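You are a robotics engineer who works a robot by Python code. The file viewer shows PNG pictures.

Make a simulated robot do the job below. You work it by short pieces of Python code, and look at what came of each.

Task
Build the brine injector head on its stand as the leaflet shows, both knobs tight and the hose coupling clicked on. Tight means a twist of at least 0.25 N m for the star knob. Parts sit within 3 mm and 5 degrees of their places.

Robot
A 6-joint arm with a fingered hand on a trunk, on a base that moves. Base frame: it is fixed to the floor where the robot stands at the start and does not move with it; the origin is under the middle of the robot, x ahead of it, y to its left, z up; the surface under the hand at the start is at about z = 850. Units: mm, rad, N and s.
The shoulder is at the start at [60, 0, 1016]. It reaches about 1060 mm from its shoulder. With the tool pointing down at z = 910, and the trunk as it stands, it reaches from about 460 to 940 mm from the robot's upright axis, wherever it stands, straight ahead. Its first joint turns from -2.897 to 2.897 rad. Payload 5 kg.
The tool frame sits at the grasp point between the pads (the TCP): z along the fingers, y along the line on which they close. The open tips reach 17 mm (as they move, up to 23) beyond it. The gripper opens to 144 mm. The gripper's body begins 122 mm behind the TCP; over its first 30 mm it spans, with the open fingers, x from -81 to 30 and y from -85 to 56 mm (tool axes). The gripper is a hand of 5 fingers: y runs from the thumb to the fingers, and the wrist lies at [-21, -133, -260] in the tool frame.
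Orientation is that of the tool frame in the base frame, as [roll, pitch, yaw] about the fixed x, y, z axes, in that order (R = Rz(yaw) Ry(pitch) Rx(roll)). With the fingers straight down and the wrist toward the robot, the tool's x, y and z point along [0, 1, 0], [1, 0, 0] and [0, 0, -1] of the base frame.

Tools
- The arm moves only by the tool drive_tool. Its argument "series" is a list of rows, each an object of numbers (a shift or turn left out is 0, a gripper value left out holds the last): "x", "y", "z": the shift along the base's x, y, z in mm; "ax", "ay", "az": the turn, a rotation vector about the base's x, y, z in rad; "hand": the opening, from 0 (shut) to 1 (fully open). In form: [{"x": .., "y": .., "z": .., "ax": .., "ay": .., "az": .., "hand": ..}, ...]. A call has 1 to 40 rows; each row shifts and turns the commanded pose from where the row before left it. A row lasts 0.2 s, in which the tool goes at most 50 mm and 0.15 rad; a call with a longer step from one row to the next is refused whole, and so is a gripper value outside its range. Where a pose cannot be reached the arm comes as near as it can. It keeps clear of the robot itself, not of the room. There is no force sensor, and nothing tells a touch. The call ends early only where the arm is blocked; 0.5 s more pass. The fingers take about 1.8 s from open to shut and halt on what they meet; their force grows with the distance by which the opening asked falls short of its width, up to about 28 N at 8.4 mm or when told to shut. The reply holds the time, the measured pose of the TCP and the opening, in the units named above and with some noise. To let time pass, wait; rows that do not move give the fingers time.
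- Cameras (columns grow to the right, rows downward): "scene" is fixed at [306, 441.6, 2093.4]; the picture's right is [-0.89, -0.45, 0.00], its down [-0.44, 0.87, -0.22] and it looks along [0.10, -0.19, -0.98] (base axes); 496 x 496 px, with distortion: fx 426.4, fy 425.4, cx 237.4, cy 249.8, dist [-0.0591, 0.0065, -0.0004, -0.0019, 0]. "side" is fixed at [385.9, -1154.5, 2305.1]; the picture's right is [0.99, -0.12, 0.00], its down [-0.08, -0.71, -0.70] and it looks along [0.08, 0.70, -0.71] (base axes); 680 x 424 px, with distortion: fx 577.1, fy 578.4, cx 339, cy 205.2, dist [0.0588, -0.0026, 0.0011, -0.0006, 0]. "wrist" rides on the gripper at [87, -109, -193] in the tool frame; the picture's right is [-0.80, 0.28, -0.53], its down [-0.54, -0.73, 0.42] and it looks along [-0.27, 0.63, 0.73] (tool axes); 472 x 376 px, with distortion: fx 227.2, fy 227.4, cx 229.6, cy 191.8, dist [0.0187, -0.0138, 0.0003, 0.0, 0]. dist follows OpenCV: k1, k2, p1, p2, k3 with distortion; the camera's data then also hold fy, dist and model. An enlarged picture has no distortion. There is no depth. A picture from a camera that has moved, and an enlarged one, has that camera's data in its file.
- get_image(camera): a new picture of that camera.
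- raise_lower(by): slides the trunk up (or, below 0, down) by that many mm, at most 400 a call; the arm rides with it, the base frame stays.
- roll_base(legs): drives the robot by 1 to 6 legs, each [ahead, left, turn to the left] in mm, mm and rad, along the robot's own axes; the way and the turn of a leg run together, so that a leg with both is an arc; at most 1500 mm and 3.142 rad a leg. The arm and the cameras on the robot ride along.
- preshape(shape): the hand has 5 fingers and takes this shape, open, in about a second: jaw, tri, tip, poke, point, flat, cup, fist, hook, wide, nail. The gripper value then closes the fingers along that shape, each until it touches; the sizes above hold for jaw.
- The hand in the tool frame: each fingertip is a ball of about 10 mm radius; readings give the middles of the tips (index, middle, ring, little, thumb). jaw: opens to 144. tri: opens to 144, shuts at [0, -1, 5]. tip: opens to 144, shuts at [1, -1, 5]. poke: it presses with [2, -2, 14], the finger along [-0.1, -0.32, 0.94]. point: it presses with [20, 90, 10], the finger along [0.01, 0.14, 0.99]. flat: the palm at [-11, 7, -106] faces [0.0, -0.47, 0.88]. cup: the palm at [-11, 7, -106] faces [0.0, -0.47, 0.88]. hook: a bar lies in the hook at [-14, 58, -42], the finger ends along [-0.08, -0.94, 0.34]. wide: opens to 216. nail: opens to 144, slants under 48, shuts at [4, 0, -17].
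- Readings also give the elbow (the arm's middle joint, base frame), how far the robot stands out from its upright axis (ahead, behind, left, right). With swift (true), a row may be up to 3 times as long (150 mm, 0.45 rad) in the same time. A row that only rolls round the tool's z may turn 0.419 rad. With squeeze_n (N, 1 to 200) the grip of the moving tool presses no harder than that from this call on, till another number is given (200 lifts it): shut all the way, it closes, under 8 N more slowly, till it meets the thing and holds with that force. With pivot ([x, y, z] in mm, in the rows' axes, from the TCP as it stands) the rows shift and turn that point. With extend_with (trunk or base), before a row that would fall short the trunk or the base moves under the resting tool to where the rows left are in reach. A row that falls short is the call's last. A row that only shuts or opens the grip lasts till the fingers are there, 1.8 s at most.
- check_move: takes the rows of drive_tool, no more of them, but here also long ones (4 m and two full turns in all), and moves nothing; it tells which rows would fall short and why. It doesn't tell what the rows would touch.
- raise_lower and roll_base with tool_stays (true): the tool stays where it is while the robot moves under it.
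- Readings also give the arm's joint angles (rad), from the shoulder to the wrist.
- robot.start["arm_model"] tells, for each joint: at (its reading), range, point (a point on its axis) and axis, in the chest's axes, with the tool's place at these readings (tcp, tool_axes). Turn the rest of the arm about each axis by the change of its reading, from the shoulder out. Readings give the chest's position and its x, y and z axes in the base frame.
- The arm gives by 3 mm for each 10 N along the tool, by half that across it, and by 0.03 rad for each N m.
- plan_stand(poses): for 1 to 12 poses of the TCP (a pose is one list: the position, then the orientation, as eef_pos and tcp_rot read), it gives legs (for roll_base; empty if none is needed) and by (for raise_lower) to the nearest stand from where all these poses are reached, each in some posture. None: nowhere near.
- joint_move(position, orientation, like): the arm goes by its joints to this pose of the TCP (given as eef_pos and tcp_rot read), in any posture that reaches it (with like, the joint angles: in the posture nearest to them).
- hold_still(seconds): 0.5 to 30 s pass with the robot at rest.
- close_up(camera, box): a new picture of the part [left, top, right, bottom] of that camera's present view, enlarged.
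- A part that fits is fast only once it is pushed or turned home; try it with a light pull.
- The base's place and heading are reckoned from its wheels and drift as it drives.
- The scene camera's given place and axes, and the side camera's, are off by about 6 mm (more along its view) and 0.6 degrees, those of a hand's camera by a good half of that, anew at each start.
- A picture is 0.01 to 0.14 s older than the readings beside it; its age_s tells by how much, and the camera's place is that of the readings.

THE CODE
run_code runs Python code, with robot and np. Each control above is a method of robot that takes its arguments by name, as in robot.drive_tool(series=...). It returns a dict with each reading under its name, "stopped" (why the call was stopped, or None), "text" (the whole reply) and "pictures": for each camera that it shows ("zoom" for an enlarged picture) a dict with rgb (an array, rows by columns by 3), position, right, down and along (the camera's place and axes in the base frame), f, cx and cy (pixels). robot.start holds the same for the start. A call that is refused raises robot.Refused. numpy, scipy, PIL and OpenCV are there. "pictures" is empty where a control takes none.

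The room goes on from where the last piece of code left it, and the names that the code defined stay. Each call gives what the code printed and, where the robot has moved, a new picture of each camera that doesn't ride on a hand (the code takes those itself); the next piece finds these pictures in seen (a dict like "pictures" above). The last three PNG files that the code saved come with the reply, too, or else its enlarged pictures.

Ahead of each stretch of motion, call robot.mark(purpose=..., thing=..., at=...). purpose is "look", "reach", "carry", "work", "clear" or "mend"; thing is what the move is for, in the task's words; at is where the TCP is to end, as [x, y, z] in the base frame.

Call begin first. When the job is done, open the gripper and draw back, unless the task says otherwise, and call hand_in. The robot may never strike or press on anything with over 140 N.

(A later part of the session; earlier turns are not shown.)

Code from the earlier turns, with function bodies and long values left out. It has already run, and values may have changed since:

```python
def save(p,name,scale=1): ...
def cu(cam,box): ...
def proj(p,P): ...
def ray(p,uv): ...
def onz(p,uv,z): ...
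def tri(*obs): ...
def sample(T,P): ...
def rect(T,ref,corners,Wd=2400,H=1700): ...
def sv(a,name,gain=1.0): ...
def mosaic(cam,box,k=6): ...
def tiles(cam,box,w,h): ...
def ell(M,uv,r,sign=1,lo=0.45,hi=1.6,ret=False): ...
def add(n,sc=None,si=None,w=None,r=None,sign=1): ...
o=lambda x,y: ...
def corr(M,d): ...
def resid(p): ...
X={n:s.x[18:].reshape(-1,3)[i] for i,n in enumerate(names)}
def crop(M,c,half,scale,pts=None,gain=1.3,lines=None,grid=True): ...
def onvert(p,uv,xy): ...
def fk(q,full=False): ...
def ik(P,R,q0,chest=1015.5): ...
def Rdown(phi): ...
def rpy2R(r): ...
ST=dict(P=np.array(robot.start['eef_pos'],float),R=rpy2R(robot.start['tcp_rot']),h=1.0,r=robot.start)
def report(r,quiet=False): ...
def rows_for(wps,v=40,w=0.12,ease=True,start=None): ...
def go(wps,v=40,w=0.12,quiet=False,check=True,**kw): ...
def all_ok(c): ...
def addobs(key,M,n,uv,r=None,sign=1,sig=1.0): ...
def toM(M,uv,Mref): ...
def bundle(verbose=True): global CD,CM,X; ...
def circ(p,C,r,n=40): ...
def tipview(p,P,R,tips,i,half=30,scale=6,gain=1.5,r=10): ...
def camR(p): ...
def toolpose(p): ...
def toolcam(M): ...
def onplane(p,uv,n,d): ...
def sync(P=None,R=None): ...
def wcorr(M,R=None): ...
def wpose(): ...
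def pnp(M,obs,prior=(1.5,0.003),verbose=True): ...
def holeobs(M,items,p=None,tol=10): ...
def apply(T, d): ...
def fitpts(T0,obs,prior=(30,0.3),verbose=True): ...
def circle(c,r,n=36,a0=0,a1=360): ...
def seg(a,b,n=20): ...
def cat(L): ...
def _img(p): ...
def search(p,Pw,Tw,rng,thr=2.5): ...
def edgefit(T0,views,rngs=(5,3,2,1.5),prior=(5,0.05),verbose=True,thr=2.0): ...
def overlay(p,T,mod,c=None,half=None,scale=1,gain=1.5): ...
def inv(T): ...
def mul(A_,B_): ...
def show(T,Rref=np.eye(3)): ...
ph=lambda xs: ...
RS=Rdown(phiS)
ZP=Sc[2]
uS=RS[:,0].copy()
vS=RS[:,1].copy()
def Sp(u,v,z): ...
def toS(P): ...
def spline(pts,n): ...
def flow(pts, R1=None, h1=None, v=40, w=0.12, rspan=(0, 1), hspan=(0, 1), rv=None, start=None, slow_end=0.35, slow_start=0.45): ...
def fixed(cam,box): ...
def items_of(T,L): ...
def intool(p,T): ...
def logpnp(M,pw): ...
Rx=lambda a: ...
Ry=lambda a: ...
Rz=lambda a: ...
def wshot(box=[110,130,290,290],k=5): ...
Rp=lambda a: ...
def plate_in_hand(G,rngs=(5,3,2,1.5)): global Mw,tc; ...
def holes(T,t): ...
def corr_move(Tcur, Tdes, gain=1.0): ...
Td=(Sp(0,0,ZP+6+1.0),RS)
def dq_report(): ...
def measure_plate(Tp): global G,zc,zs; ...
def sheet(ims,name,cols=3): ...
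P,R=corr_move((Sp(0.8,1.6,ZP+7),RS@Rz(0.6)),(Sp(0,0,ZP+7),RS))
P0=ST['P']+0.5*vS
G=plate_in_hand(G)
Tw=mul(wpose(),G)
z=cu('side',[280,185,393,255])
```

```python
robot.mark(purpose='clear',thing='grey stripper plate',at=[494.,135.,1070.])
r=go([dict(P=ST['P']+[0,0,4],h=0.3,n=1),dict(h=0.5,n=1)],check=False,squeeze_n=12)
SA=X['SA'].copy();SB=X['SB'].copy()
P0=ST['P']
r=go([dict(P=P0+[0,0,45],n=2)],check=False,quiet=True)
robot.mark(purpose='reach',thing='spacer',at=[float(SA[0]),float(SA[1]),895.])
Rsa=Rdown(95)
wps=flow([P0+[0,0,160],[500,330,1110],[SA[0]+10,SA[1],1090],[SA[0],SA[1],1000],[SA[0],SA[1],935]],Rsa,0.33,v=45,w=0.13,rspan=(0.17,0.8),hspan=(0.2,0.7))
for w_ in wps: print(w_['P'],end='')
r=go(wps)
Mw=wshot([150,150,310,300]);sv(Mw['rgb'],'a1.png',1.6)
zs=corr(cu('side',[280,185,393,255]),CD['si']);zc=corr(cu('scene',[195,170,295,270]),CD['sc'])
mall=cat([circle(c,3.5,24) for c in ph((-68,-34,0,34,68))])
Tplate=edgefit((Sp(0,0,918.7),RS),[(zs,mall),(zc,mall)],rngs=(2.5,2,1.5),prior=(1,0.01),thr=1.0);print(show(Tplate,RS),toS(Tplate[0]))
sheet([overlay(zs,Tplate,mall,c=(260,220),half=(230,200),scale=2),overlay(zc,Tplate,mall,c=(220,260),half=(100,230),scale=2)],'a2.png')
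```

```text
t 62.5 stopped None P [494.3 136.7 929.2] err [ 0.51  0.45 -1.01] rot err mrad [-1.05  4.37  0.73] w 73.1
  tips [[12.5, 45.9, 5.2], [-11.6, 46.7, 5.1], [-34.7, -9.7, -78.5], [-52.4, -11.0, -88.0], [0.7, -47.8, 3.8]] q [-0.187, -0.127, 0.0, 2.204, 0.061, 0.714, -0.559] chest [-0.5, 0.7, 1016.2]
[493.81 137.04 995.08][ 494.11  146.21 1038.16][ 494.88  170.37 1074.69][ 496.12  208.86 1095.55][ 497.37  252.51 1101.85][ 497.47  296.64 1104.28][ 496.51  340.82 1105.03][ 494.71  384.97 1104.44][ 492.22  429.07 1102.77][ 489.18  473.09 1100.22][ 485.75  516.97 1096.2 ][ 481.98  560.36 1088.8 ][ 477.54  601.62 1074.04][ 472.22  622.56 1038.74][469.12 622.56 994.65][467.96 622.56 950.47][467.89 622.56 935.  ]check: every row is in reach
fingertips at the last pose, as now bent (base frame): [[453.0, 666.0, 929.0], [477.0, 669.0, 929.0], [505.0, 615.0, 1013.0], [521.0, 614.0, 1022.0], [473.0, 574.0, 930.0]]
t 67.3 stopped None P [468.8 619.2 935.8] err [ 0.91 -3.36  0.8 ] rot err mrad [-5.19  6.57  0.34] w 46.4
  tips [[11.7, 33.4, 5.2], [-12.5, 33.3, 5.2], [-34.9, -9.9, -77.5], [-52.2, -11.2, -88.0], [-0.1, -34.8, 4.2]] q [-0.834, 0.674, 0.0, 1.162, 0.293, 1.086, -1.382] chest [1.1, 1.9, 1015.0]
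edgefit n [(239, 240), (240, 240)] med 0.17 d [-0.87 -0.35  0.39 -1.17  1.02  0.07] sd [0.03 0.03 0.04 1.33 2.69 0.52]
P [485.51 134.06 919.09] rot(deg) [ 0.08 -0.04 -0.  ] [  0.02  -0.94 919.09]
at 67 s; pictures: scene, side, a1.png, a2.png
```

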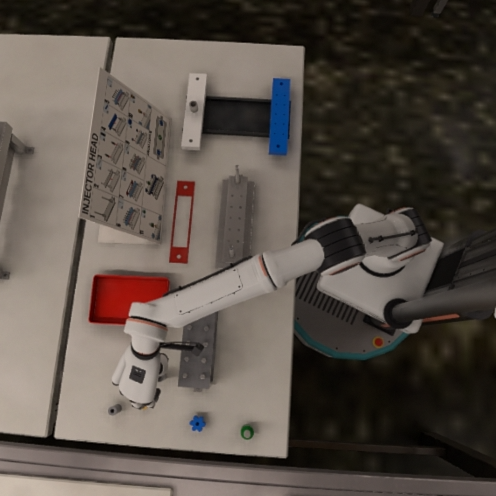

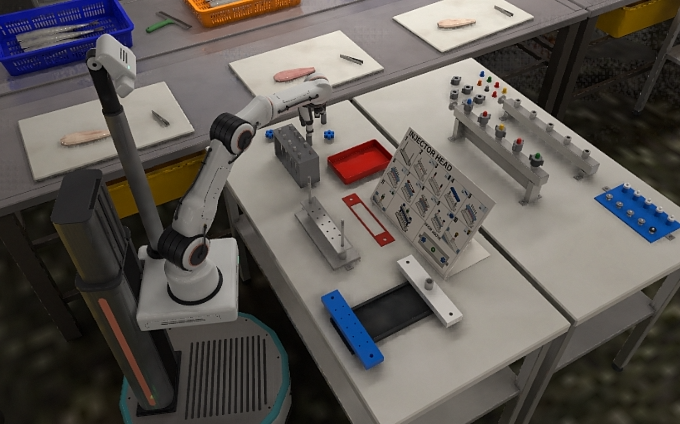

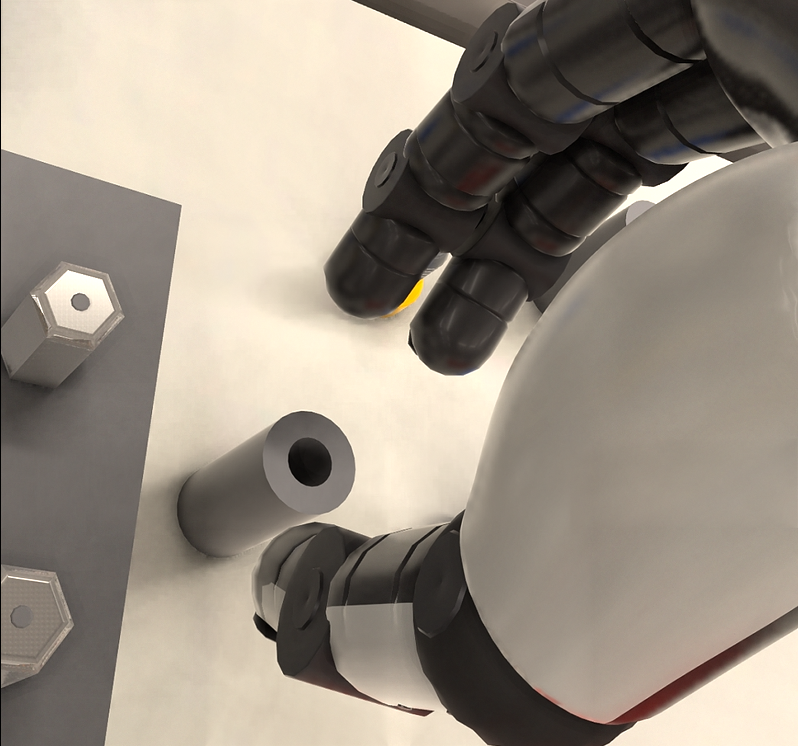

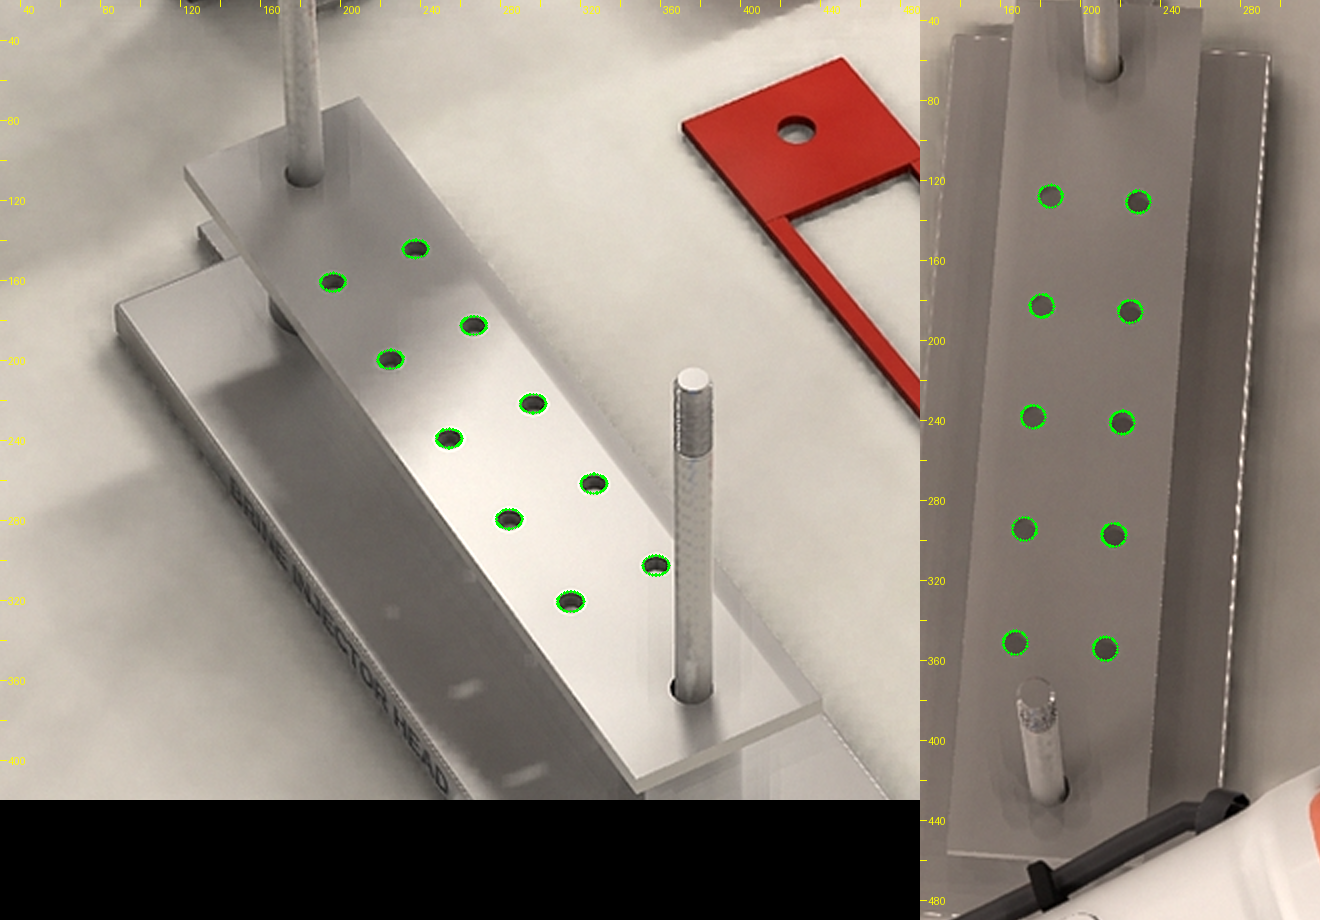

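```python
def cyl_sil(T,p,r,z0,z1,n=20,sides=(1,-1)):
    c=T[1].T@(p['position']-T[0]);d=np.hypot(c[0],c[1]);a=np.arctan2(c[1],c[0]);b=np.arccos(min(1,r/d))
    return cat([seg((r*np.cos(a+s*b),r*np.sin(a+s*b),z0),(r*np.cos(a+s*b),r*np.sin(a+s*b),z1),n) for s in sides])
def near_arc(T,p,r,z,n=20,half=75,far=False):
    c=T[1].T@(p['position']-T[0]);a=np.degrees(np.arctan2(c[1],c[0]))+(180 if far else 0);return circle((0,0,z),r,n,a-half,a+half)
RSP=12.0
def spacer_mod(T,p): return cat([circle((0,0,0),RSP,50),circle((0,0,0),5.7,30),cyl_sil(T,p,RSP,0,50),near_arc(T,p,RSP,50)])
tc=toolcam(Mw);Tt=wpose();Gs=mul(inv(Tt),(SA,Rsa));print(show(Gs))
c_=ell(Mw,(310,462),22);c2=ell(Mw,(309,464),48,0,0.75,1.25,ret=True);print(c_,c2,proj(tc,Gs[0]))
Gs=edgefit(Gs,[(tc,spacer_mod)],rngs=(12,8,5,3,2),prior=[4,4,1,.01,.01,1e-4]);print(show(Gs))
overlay(tc,Gs,spacer_mod,scale=4).save('a1.png')
print('true tool',mul((SA,Rsa),inv(Gs))[0],Tt[0],ST['mP'])
```

```text
P [-0.72  3.64 34.07] rot(deg) [-0.25 -0.2  -0.03]
[309.45 461.61] (array([308.62, 462.42]), array([53.  , 44.97]), np.float64(0.12434079303326079)) [[309.52 451.24]]
edgefit n [(138, 140)] med 0.15 d [-0.99 -2.1   0.18  2.29 -2.69  0.  ] sd [0.1  0.13 0.26 1.32 1.32 0.1 ]
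P [-1.71  1.53 34.25] rot(deg) [-0.12 -0.36 -0.03]
true tool [466.52 620.98 937.49] [467.59 619.04 937.31] [468.8 619.2 935.8]
at 67 s; pictures: a1.png
```

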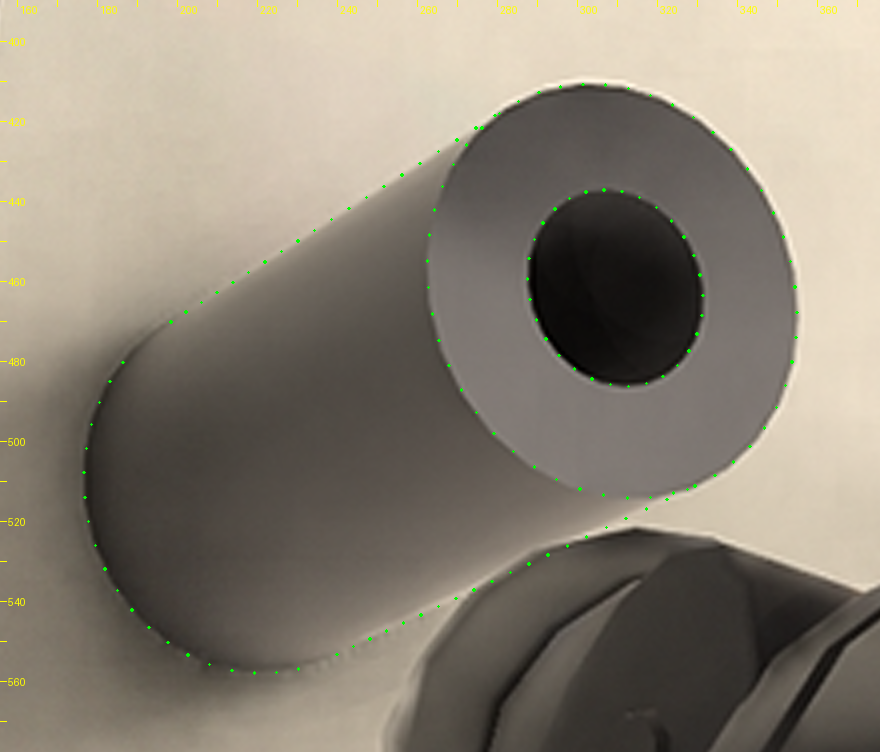

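```python
def tool_shift(d): return ST['P']+ST['R']@np.array(d,float)
r=go([dict(P=tool_shift([-1.3,-0.2,30]),h=0.3,n=1),dict(P=tool_shift([-1.3,-0.2,45.5]),h=0.26,n=2),dict(h=0,n=1)],check=False,squeeze_n=12)
Mw=wshot([150,150,310,300]);sv(Mw['rgb'],'a1.png',1.6)
```

```text
t 70.0 stopped None P [469.8 621.1 888.5] err [ 0.6  -1.38 -1.  ] rot err mrad [-5.92  3.5   0.34] w 13.7
  tips [[13.3, 14.7, 5.3], [-12.8, 15.3, 5.3], [-34.7, -10.1, -87.0], [-50.9, -10.1, -94.7], [-0.7, -18.1, 4.8]] q [-0.836, 0.716, 0.0, 1.211, 0.363, 0.993, -1.421] chest [1.2, 1.9, 1014.9]
at 70 s; pictures: scene, side, a1.png
```

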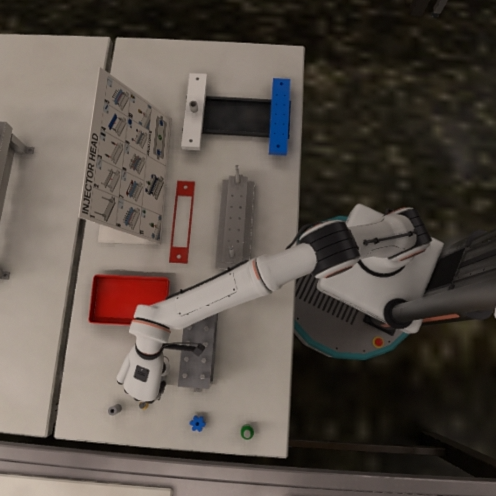

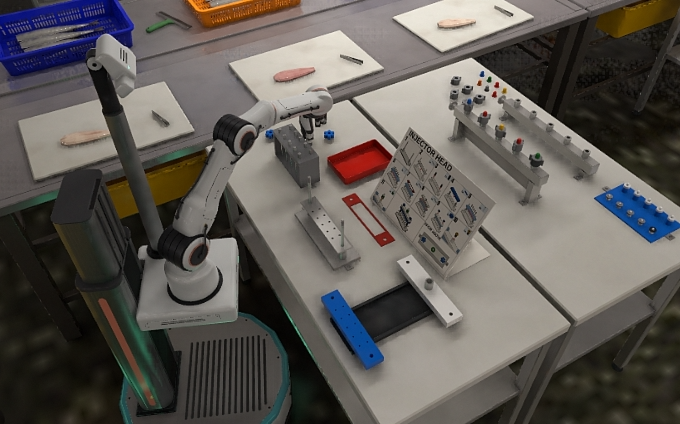

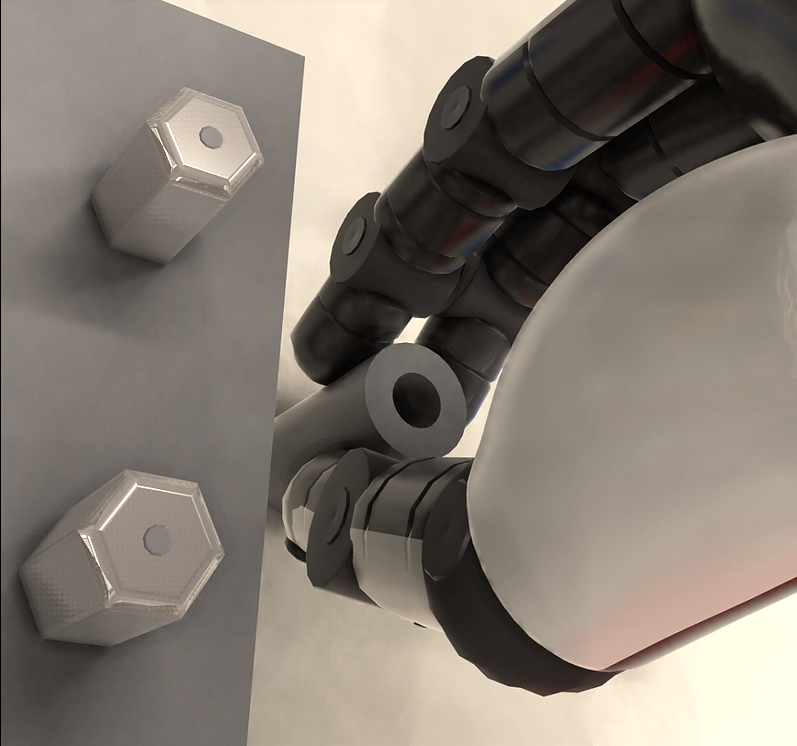

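```python
tc=toolcam(Mw)
top_mod=lambda T,p: cat([circle((0,0,0),RSP,50),circle((0,0,0),5.7,30)])
Gs=edgefit((np.array([-0.3,2,-13.]),np.eye(3)),[(tc,top_mod)],rngs=(12,8,5,3,2),prior=[4,4,2,.02,.02,1e-4]);print(show(Gs))
robot.mark(purpose='carry',thing='spacer',at=[444.,236.,956.])
Rp_=Rdown(35);Pt=X['postL']+[0,0,50+9]-Rp_@Gs[0];P0=ST['P']
wps=flow([P0+[0,0,120],P0+[0,-20,215],Pt+[5,90,30],Pt],Rp_,None,v=45,w=0.13,rspan=(0.25,0.9))
for w_ in wps: print(w_['P'],end='')
r=go(wps)
Mw=wshot([150,170,270,290],6);tc=toolcam(Mw)
zs=corr(cu('side',[255,140,368,210]),CD['si']);zc=corr(cu('scene',[190,200,272,282]),CD['sc'])
Gs=edgefit(Gs,[(tc,spacer_mod)],rngs=(8,5,3,2),prior=[3,3,2,.05,.05,1e-4]);print(show(Gs))
Ts=mul(wpose(),Gs);print(show(Ts,Rp_),'bottom',Ts[0]+50*Ts[1][:,2]-X['postL'])
sheet([overlay(tc,Gs,spacer_mod,c=(330,330),half=300,scale=1.3),overlay(zs,Ts,spacer_mod,c=proj(zs,X['postL'])[0]-[0,40],half=110,scale=4),overlay(zc,Ts,spacer_mod,c=proj(zc,X['postL'])[0],half=110,scale=4)],'a1.png',2)
```

```text
edgefit n [(78, 80)] med 0.11 d [ 0.29 -1.68 -0.79  1.55 -3.51 -0.  ] sd [0.21 0.28 0.44 4.93 5.19 0.1 ]
P [ -0.01   0.32 -13.79] rot(deg) [ 0.09 -0.2  -0.  ]
[469.2  622.41 909.4 ][469.2  621.62 953.62][469.2  619.57 997.79][ 469.2   615.15 1041.79][ 468.39  596.67 1080.28][ 465.66  556.44 1097.72][ 462.54  512.99 1105.18][ 459.3   469.   1108.17][ 456.07  424.9  1108.72][ 452.94  380.81 1107.33][ 449.93  336.85 1103.59][ 447.1   293.23 1096.97][ 444.51  250.3  1086.74][ 443.67  235.54 1082.14]check: every row is in reach
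fingertips at the last pose, as now bent (base frame): [[450.0, 254.0, 1075.0], [465.0, 234.0, 1076.0], [457.0, 200.0, 1168.0], [466.0, 187.0, 1176.0], [429.0, 224.0, 1077.0]]
t 73.5 stopped None P [ 444.5  234.  1081.8] err [ 0.83 -1.54 -0.34] rot err mrad [-2.12 -2.2  -2.66] w 13.8
  tips [[13.7, 13.8, 5.4], [-13.4, 16.0, 4.7], [-34.9, -6.9, -92.7], [-52.3, -7.5, -100.2], [-0.7, -18.1, 4.8]] q [-0.45, -0.372, 0.0, 2.08, -0.115, 0.929, -0.463] chest [0.1, 1.1, 1016.6]
edgefit n [(120, 140)] med 0.19 d [-0.18 -0.27 -0.91  1.49  0.77 -0.  ] sd [0.08 0.11 0.17 1.08 1.02 0.1 ]
P [ -0.19   0.04 -14.7 ] rot(deg) [ 0.17 -0.16 -0.  ]
P [ 444.5   232.84 1096.15] rot(deg) [ 0.27 -0.32  0.11] bottom [ 0.53 -3.24  9.22]
at 73 s; pictures: scene, side, a1.png
```

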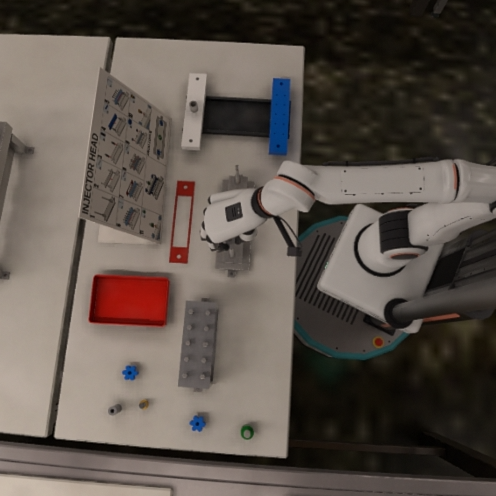

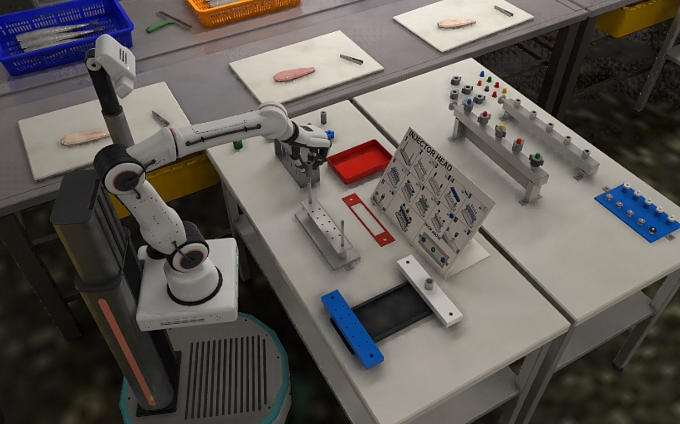

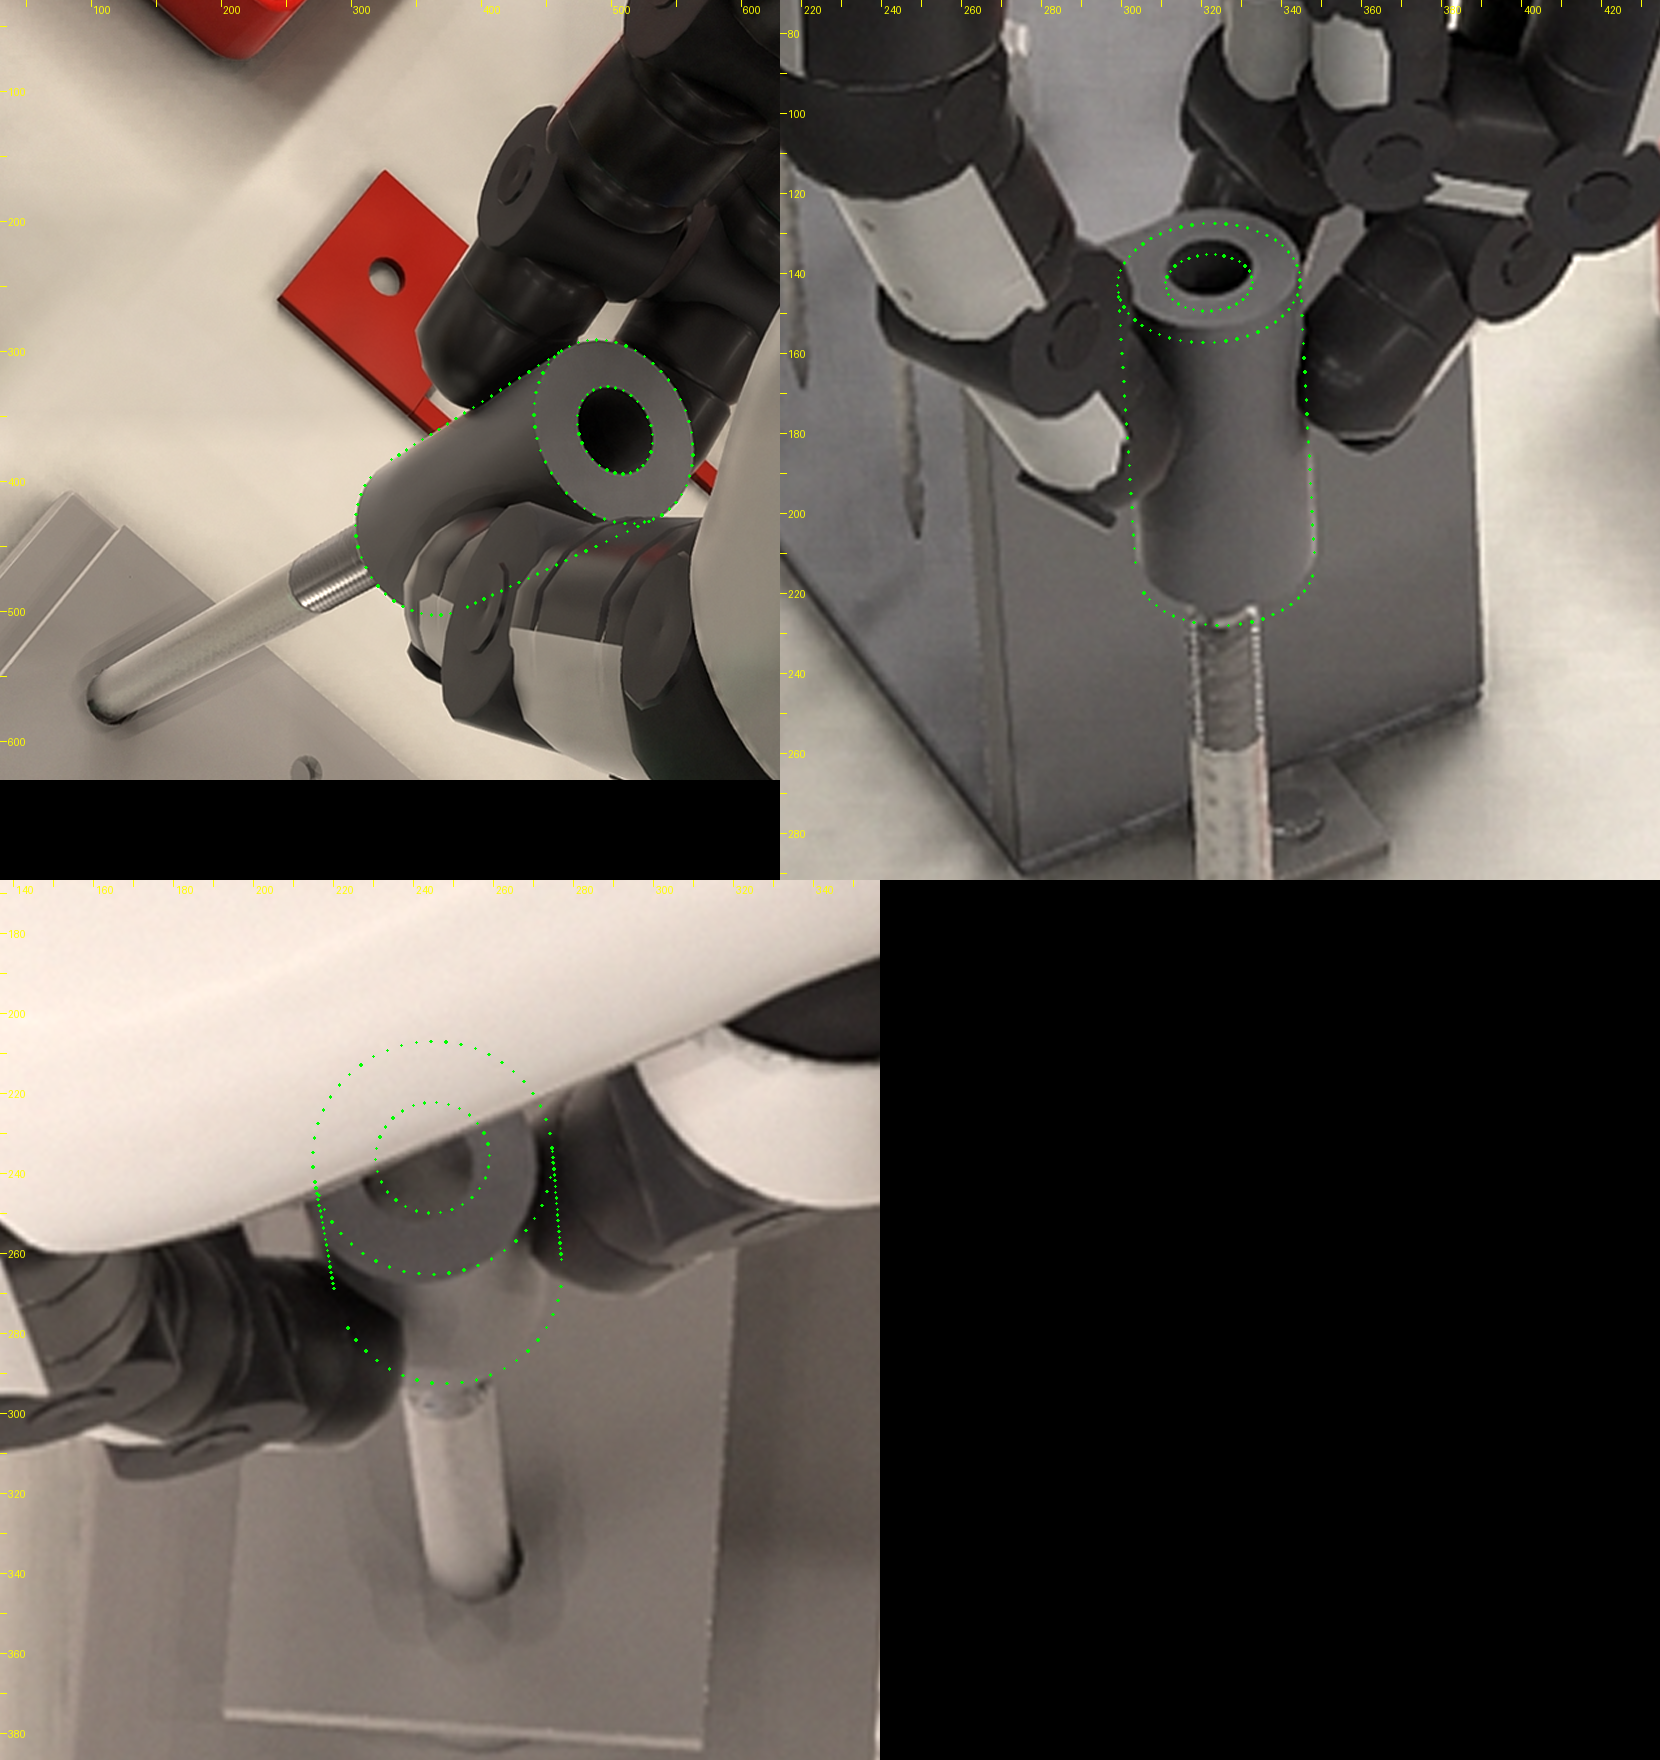

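```python
sp_side=lambda T,p: cat([circle((0,0,0),RSP,50),circle((0,0,0),5.7,30),cyl_sil(T,p,RSP,30,50,10),near_arc(T,p,RSP,50)])
sp_scene=lambda T,p: cat([near_arc(T,p,RSP,0,30,80),near_arc(T,p,5.7,0,16,70)])
def meas_spacer(post,sbox,cbox,guess=None):
    global Mw,tc,zs,zc,Gs
    Mw=wshot([150,170,270,290],6);tc=toolcam(Mw)
    zs=corr(cu('side',sbox),CD['si']);zc=corr(cu('scene',cbox),CD['sc'])
    Gs=edgefit(Gs,[(tc,spacer_mod)],rngs=(8,5,3,2),prior=[3,3,2,.05,.05,1e-4]);print(show(Gs))
    Ts=mul(wpose(),Gs);print('wrist: bottom',Ts[0]+50*Ts[1][:,2]-post)
    Ts=edgefit((Ts[0]+(WOFF if guess is None else guess),Ts[1]),[(zs,sp_side),(zc,sp_scene)],rngs=(4,3,2,1.5),prior=[1.5,1.5,1,.003,.003,1e-4],thr=1.0)
    e=Ts[0]+50*Ts[1][:,2]-post;print('fixed: bottom',e,show(Ts,ST['R']))
    sheet([overlay(tc,Gs,spacer_mod,c=(380,420),half=220,scale=1.4),overlay(zs,Ts,sp_side,c=proj(zs,post)[0]-[0,40],half=75,scale=4),overlay(zc,Ts,sp_scene,c=proj(zc,post)[0]-[0,10],half=75,scale=4)],'a1.png',3)
    return Ts,e
WOFF=np.array([0.7,1.2,0.6])
Ts,e=meas_spacer(X['postL'],[255,140,368,210],[190,200,272,282])
```

```text
edgefit n [(118, 140)] med 0.18 d [ 0.01 -0.01 -0.02  0.18 -0.21  0.  ] sd [0.08 0.11 0.17 1.05 0.99 0.1 ]
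P [ -0.18   0.03 -14.71] rot(deg) [ 0.18 -0.17 -0.  ]
wrist: bottom [ 0.51 -3.25  9.24]
edgefit n [(116, 120), (46, 46)] med 0.29 d [ 0.06  0.53  0.59  1.01  4.68 -0.  ] sd [0.06 0.05 0.08 2.55 2.28 0.1 ]
fixed: bottom [ 1.03 -1.46 10.43] P [ 445.24  234.58 1097.36] rot(deg) [ 0.47 -0.13  0.11]
at 73 s; pictures: a1.png
```

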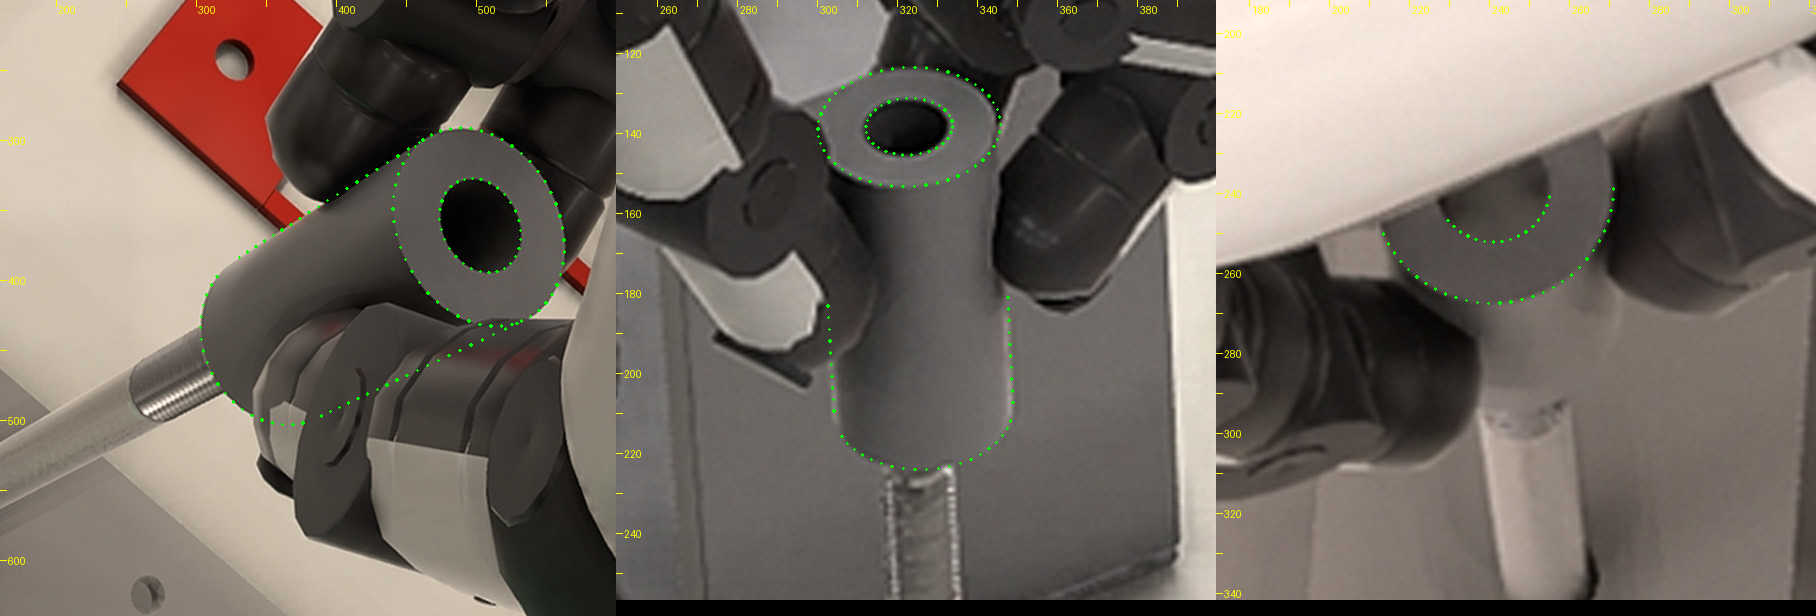

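```python
r=go([dict(P=ST['P']+[-e[0],-e[1],-5],n=1),dict(P=ST['P']+[-e[0],-e[1],-9.3],n=2)],check=False);dq_report()
WOFF=np.array([0.6,1.6,1.0])
Ts,e=meas_spacer(X['postL'],[255,140,368,210],[190,200,272,282])
```

```text
t 74.4 stopped None P [ 443.4  236.  1071.1] err [ 0.76 -1.   -1.74] rot err mrad [-4.44 -2.38 -2.66] w 14.9
  tips [[11.9, 14.7, 4.8], [-13.4, 16.0, 4.7], [-34.9, -6.9, -92.7], [-52.3, -7.5, -100.2], [-0.7, -18.1, 4.8]] q [-0.461, -0.374, 0.0, 2.103, -0.115, 0.904, -0.447] chest [0.1, 1.1, 1016.6]
cmd dq [ -5.51   0.6    0.    22.13   6.45 -27.65  11.58] meas [-11.  -2.   0.  23.   0. -25.  16.]
edgefit n [(122, 140)] med 0.18 d [-0.07  0.07 -0.32  3.8   4.78  0.  ] sd [0.08 0.1  0.16 1.12 0.97 0.1 ]
P [ -0.25   0.11 -15.03] rot(deg) [ 0.4   0.11 -0.  ]
wrist: bottom [-2.24 -1.69  1.53]
edgefit n [(116, 120), (46, 46)] med 0.34 d [ 0.67  0.23 -0.69  1.14  4.54 -0.  ] sd [0.06 0.05 0.08 2.71 2.41 0.1 ]
fixed: bottom [-1.2   0.2   1.84] P [ 443.35  236.25 1088.77] rot(deg) [0.79 0.08 0.21]
at 74 s; pictures: scene, side, a1.png
```

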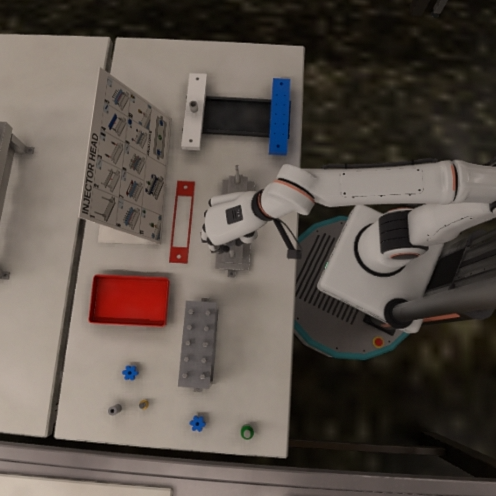

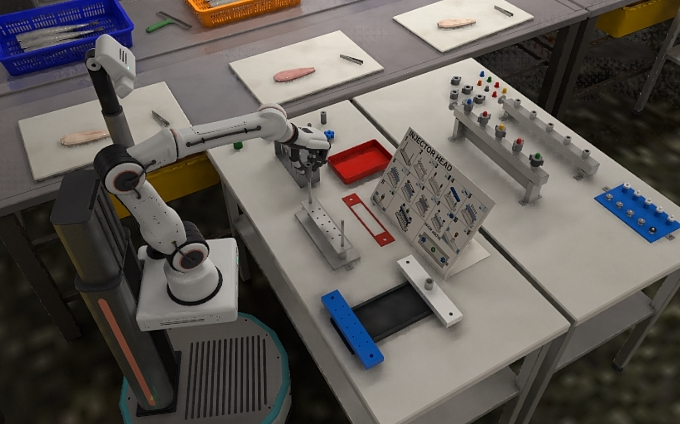

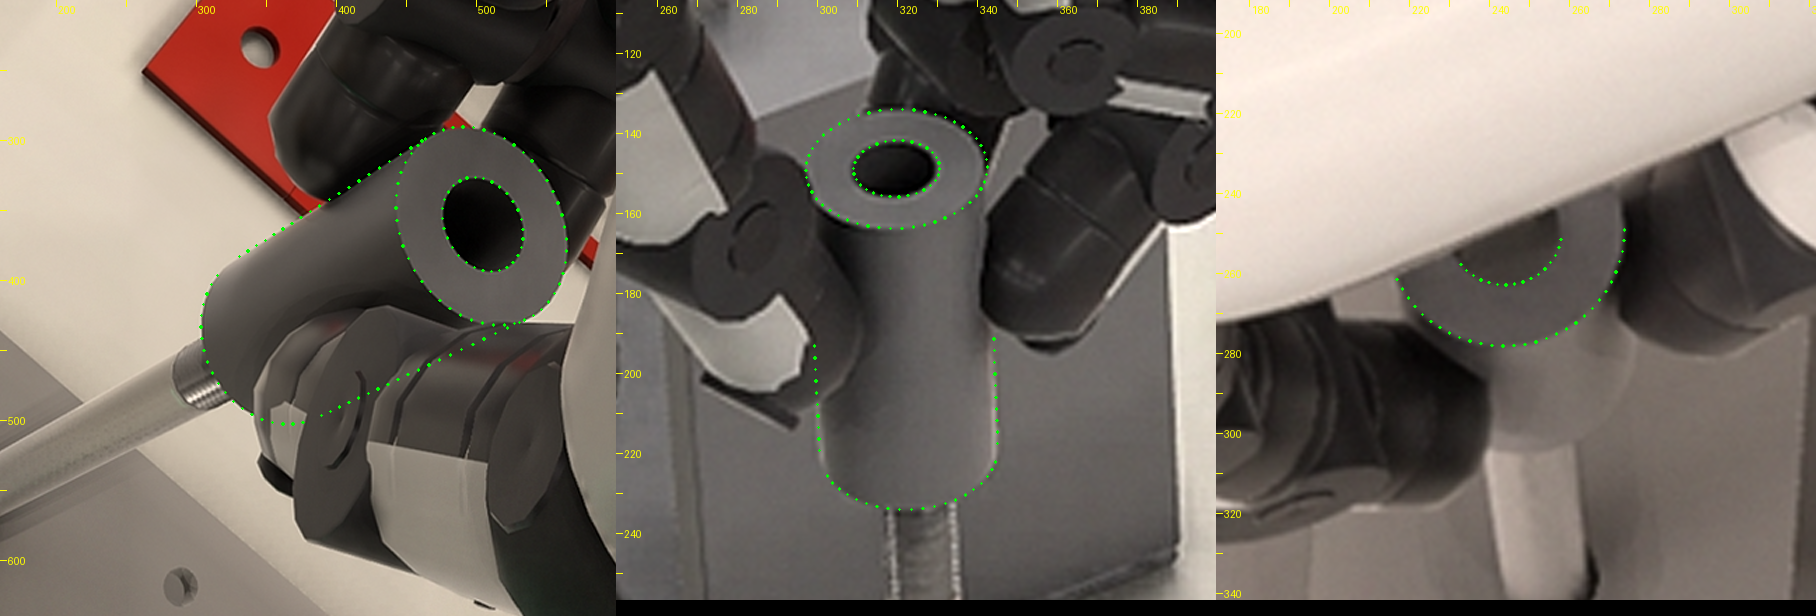

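```python
r=go([dict(P=ST['P']+[0.7,-0.1,-1.5],n=1),dict(P=ST['P']+[0.7,-0.1,-11],n=3)],check=False);dq_report()
Ts,e=meas_spacer(X['postL'],[255,140,368,210],[190,200,272,282])
```

```text
t 75.6 stopped None P [ 444.2  236.5 1060.1] err [ 0.86 -0.4  -1.74] rot err mrad [-4.44 -2.38 -2.66] w 14.9
  tips [[11.9, 14.7, 4.8], [-13.4, 16.0, 4.7], [-34.9, -6.9, -92.7], [-52.3, -7.5, -100.2], [-0.7, -18.1, 4.8]] q [-0.461, -0.365, 0.0, 2.126, -0.099, 0.867, -0.442] chest [0.1, 1.1, 1016.6]
cmd dq [  1.29   4.23   0.    23.48  14.15 -32.45   2.57] meas [  0.   9.   0.  23.  16. -37.   5.]
edgefit n [(122, 140)] med 0.18 d [ 0.    0.04  0.06 -0.17 -2.43 -0.  ] sd [0.08 0.1  0.16 1.04 0.97 0.1 ]
P [ -0.25   0.15 -14.97] rot(deg) [ 0.39 -0.03 -0.  ]
wrist: bottom [ -0.18  -0.25 -11.23]
edgefit n [(117, 120), (46, 46)] med 0.32 d [-0.21 -0.4  -0.58  1.43  7.97 -0.  ] sd [0.07 0.05 0.08 2.85 2.45 0.1 ]
fixed: bottom [ -0.2    1.02 -10.81] P [ 444.37  237.13 1076.12] rot(deg) [0.86 0.03 0.11]
at 76 s; pictures: scene, side, a1.png
```

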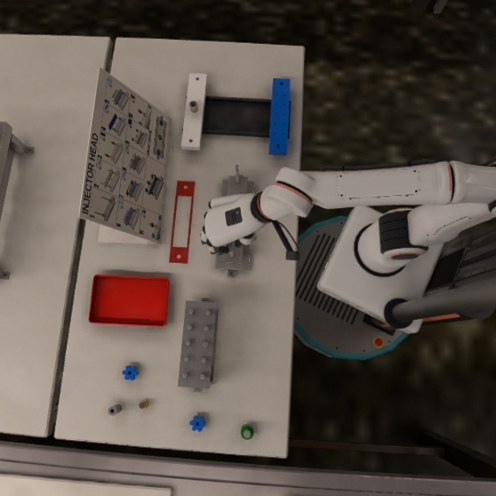

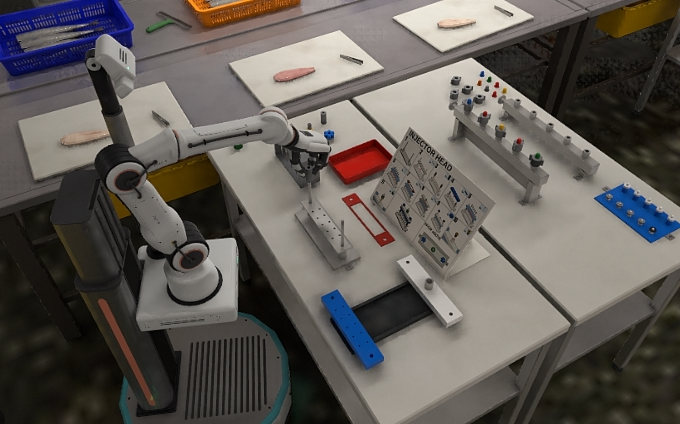

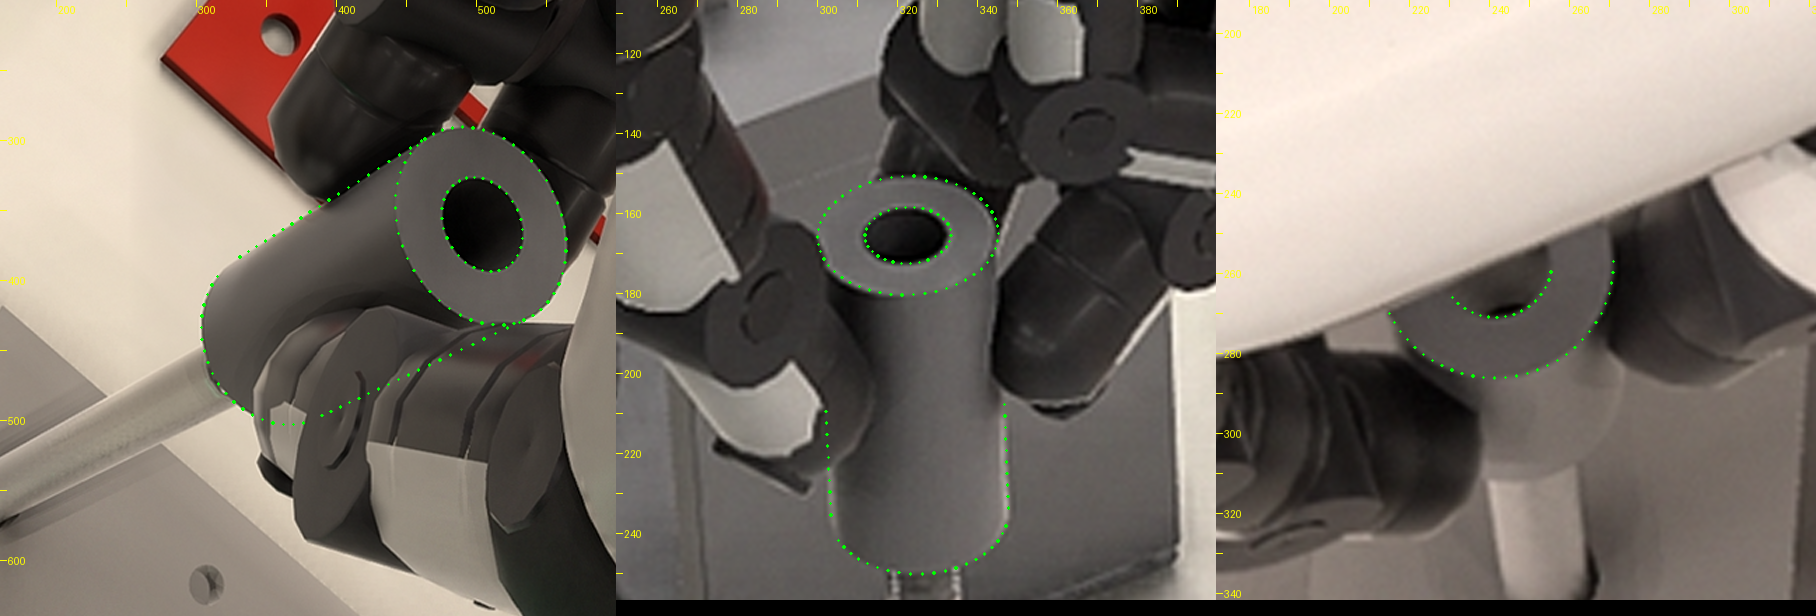

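```python
P0=ST['P']+[0,-0.5,0]
r=go([dict(P=P0+[0,0,-20],n=1),dict(P=P0+[0,0,-98],n=3),dict(P=P0+[0,0,-106.5],n=2)])
Mw=wshot([150,170,270,290],6);tc=toolcam(Mw);Gs=edgefit(Gs,[(tc,top_mod)],rngs=(8,5,3,2),prior=[3,3,2,.01,.01,1e-4]);print(show(Gs),mul(wpose(),Gs)[0])
assert abs(mul(wpose(),Gs)[0][2]-969)<3.5
robot.mark(purpose='clear',thing='spacer',at=[444.,236.,1070.])
r=go([dict(h=0.3,n=1)],check=False)
robot.mark(purpose='reach',thing='second spacer',at=[float(SB[0]),float(SB[1]),889.])
P0=ST['P'];Rsb=Rdown(58)
wps=flow([P0+[0,0,90],P0+[0,5,150],[485,500,1095],[SB[0]-6,SB[1]-10,1010],[SB[0],SB[1],935]],Rsb,0.33,v=45,w=0.13,rspan=(0.2,0.8))
for w_ in wps: print(w_['P'],end='')
print(ik(np.array([SB[0],SB[1],935]),Rsb,ST['r']['joint angles']),ik(np.array([SB[0],SB[1],889]),Rsb,ST['r']['joint angles']))
rows,_=rows_for(wps);print(robot.check_move(series=rows)['text'])
```

```text
check: every row is in reach
fingertips at the last pose, as now bent (base frame): [[450.0, 254.0, 950.0], [465.0, 234.0, 949.0], [459.0, 203.0, 1047.0], [468.0, 188.0, 1054.0], [429.0, 225.0, 951.0]]
t 77.3 stopped None P [444.8 236.6 955.8] err [1.46 0.2  0.46] rot err mrad [-2.8  -1.23 -2.66] w 14.0
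  tips [[13.2, 14.8, 5.7], [-13.4, 16.0, 4.7], [-34.9, -6.9, -92.7], [-52.3, -7.5, -100.2], [-0.7, -18.1, 4.8]] q [-0.459, -0.29, 0.0, 2.328, 0.056, 0.546, -0.435] chest [0.1, 1.1, 1016.6]
edgefit n [(63, 80)] med 0.17 d [-0.01  0.41  0.37  1.37  1.11  0.  ] sd [0.18 0.24 0.37 4.58 4.83 0.1 ]
P [ -0.27   0.56 -14.6 ] rot(deg) [ 0.47  0.03 -0.  ] [445.14 235.32 971.39]
t 79.0 stopped None P [445.  236.7 956.1] err [1.66 0.3  0.76] rot err mrad [-2.8  -1.23 -2.66] w 43.5
  tips [[12.3, 32.2, 5.5], [-13.8, 31.8, 5.7], [-34.2, -9.5, -80.2], [-51.6, -11.1, -90.0], [-0.5, -33.5, 3.0]] q [-0.459, -0.29, 0.0, 2.327, 0.054, 0.546, -0.433] chest [0.1, 1.1, 1016.6]
[443.34 236.43 974.47][ 443.34  236.79 1016.97][ 443.34  237.93 1059.47][ 446.04  257.18 1092.4 ][ 452.57  298.43 1099.7 ][ 459.29  340.37 1100.91][ 466.05  382.32 1099.63][ 472.93  424.14 1096.41][ 479.98  465.73 1091.21][ 487.16  507.   1084.03][ 494.47  547.86 1074.9 ][ 501.89  588.23 1063.86][ 509.4   628.02 1050.94][ 516.91  666.7  1035.04][ 524.3   702.95 1014.21][531.21 734.03 986.23][536.74 754.05 949.48][538.09 757.12 935.  ](array([-0.98,  1.23,  0.  ,  0.21, -0.31,  1.2 , -0.36]), np.float64(8.858956141849175)) (array([-0.98,  1.29,  0.  ,  0.21, -0.29,  1.16, -0.35]), np.float64(3.5584446400494025))
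would fall short: row 16, 17 (row 16: the arm is stretched; short by 10.0 mm and 0.0 rad; the last pose is in reach with the trunk moved by 100.0 mm; with extend_with the robot looks for a place from which the rows are in reach)
fingertips at the last pose, as now bent (base frame): [[546.0, 790.0, 928.0], [567.0, 777.0, 928.0], [564.0, 729.0, 1014.0], [578.0, 719.0, 1024.0], [523.0, 728.0, 930.0]]
at 79 s; pictures: scene, side, 677_zoom.png, 678_zoom.png, 679_zoom.png
```

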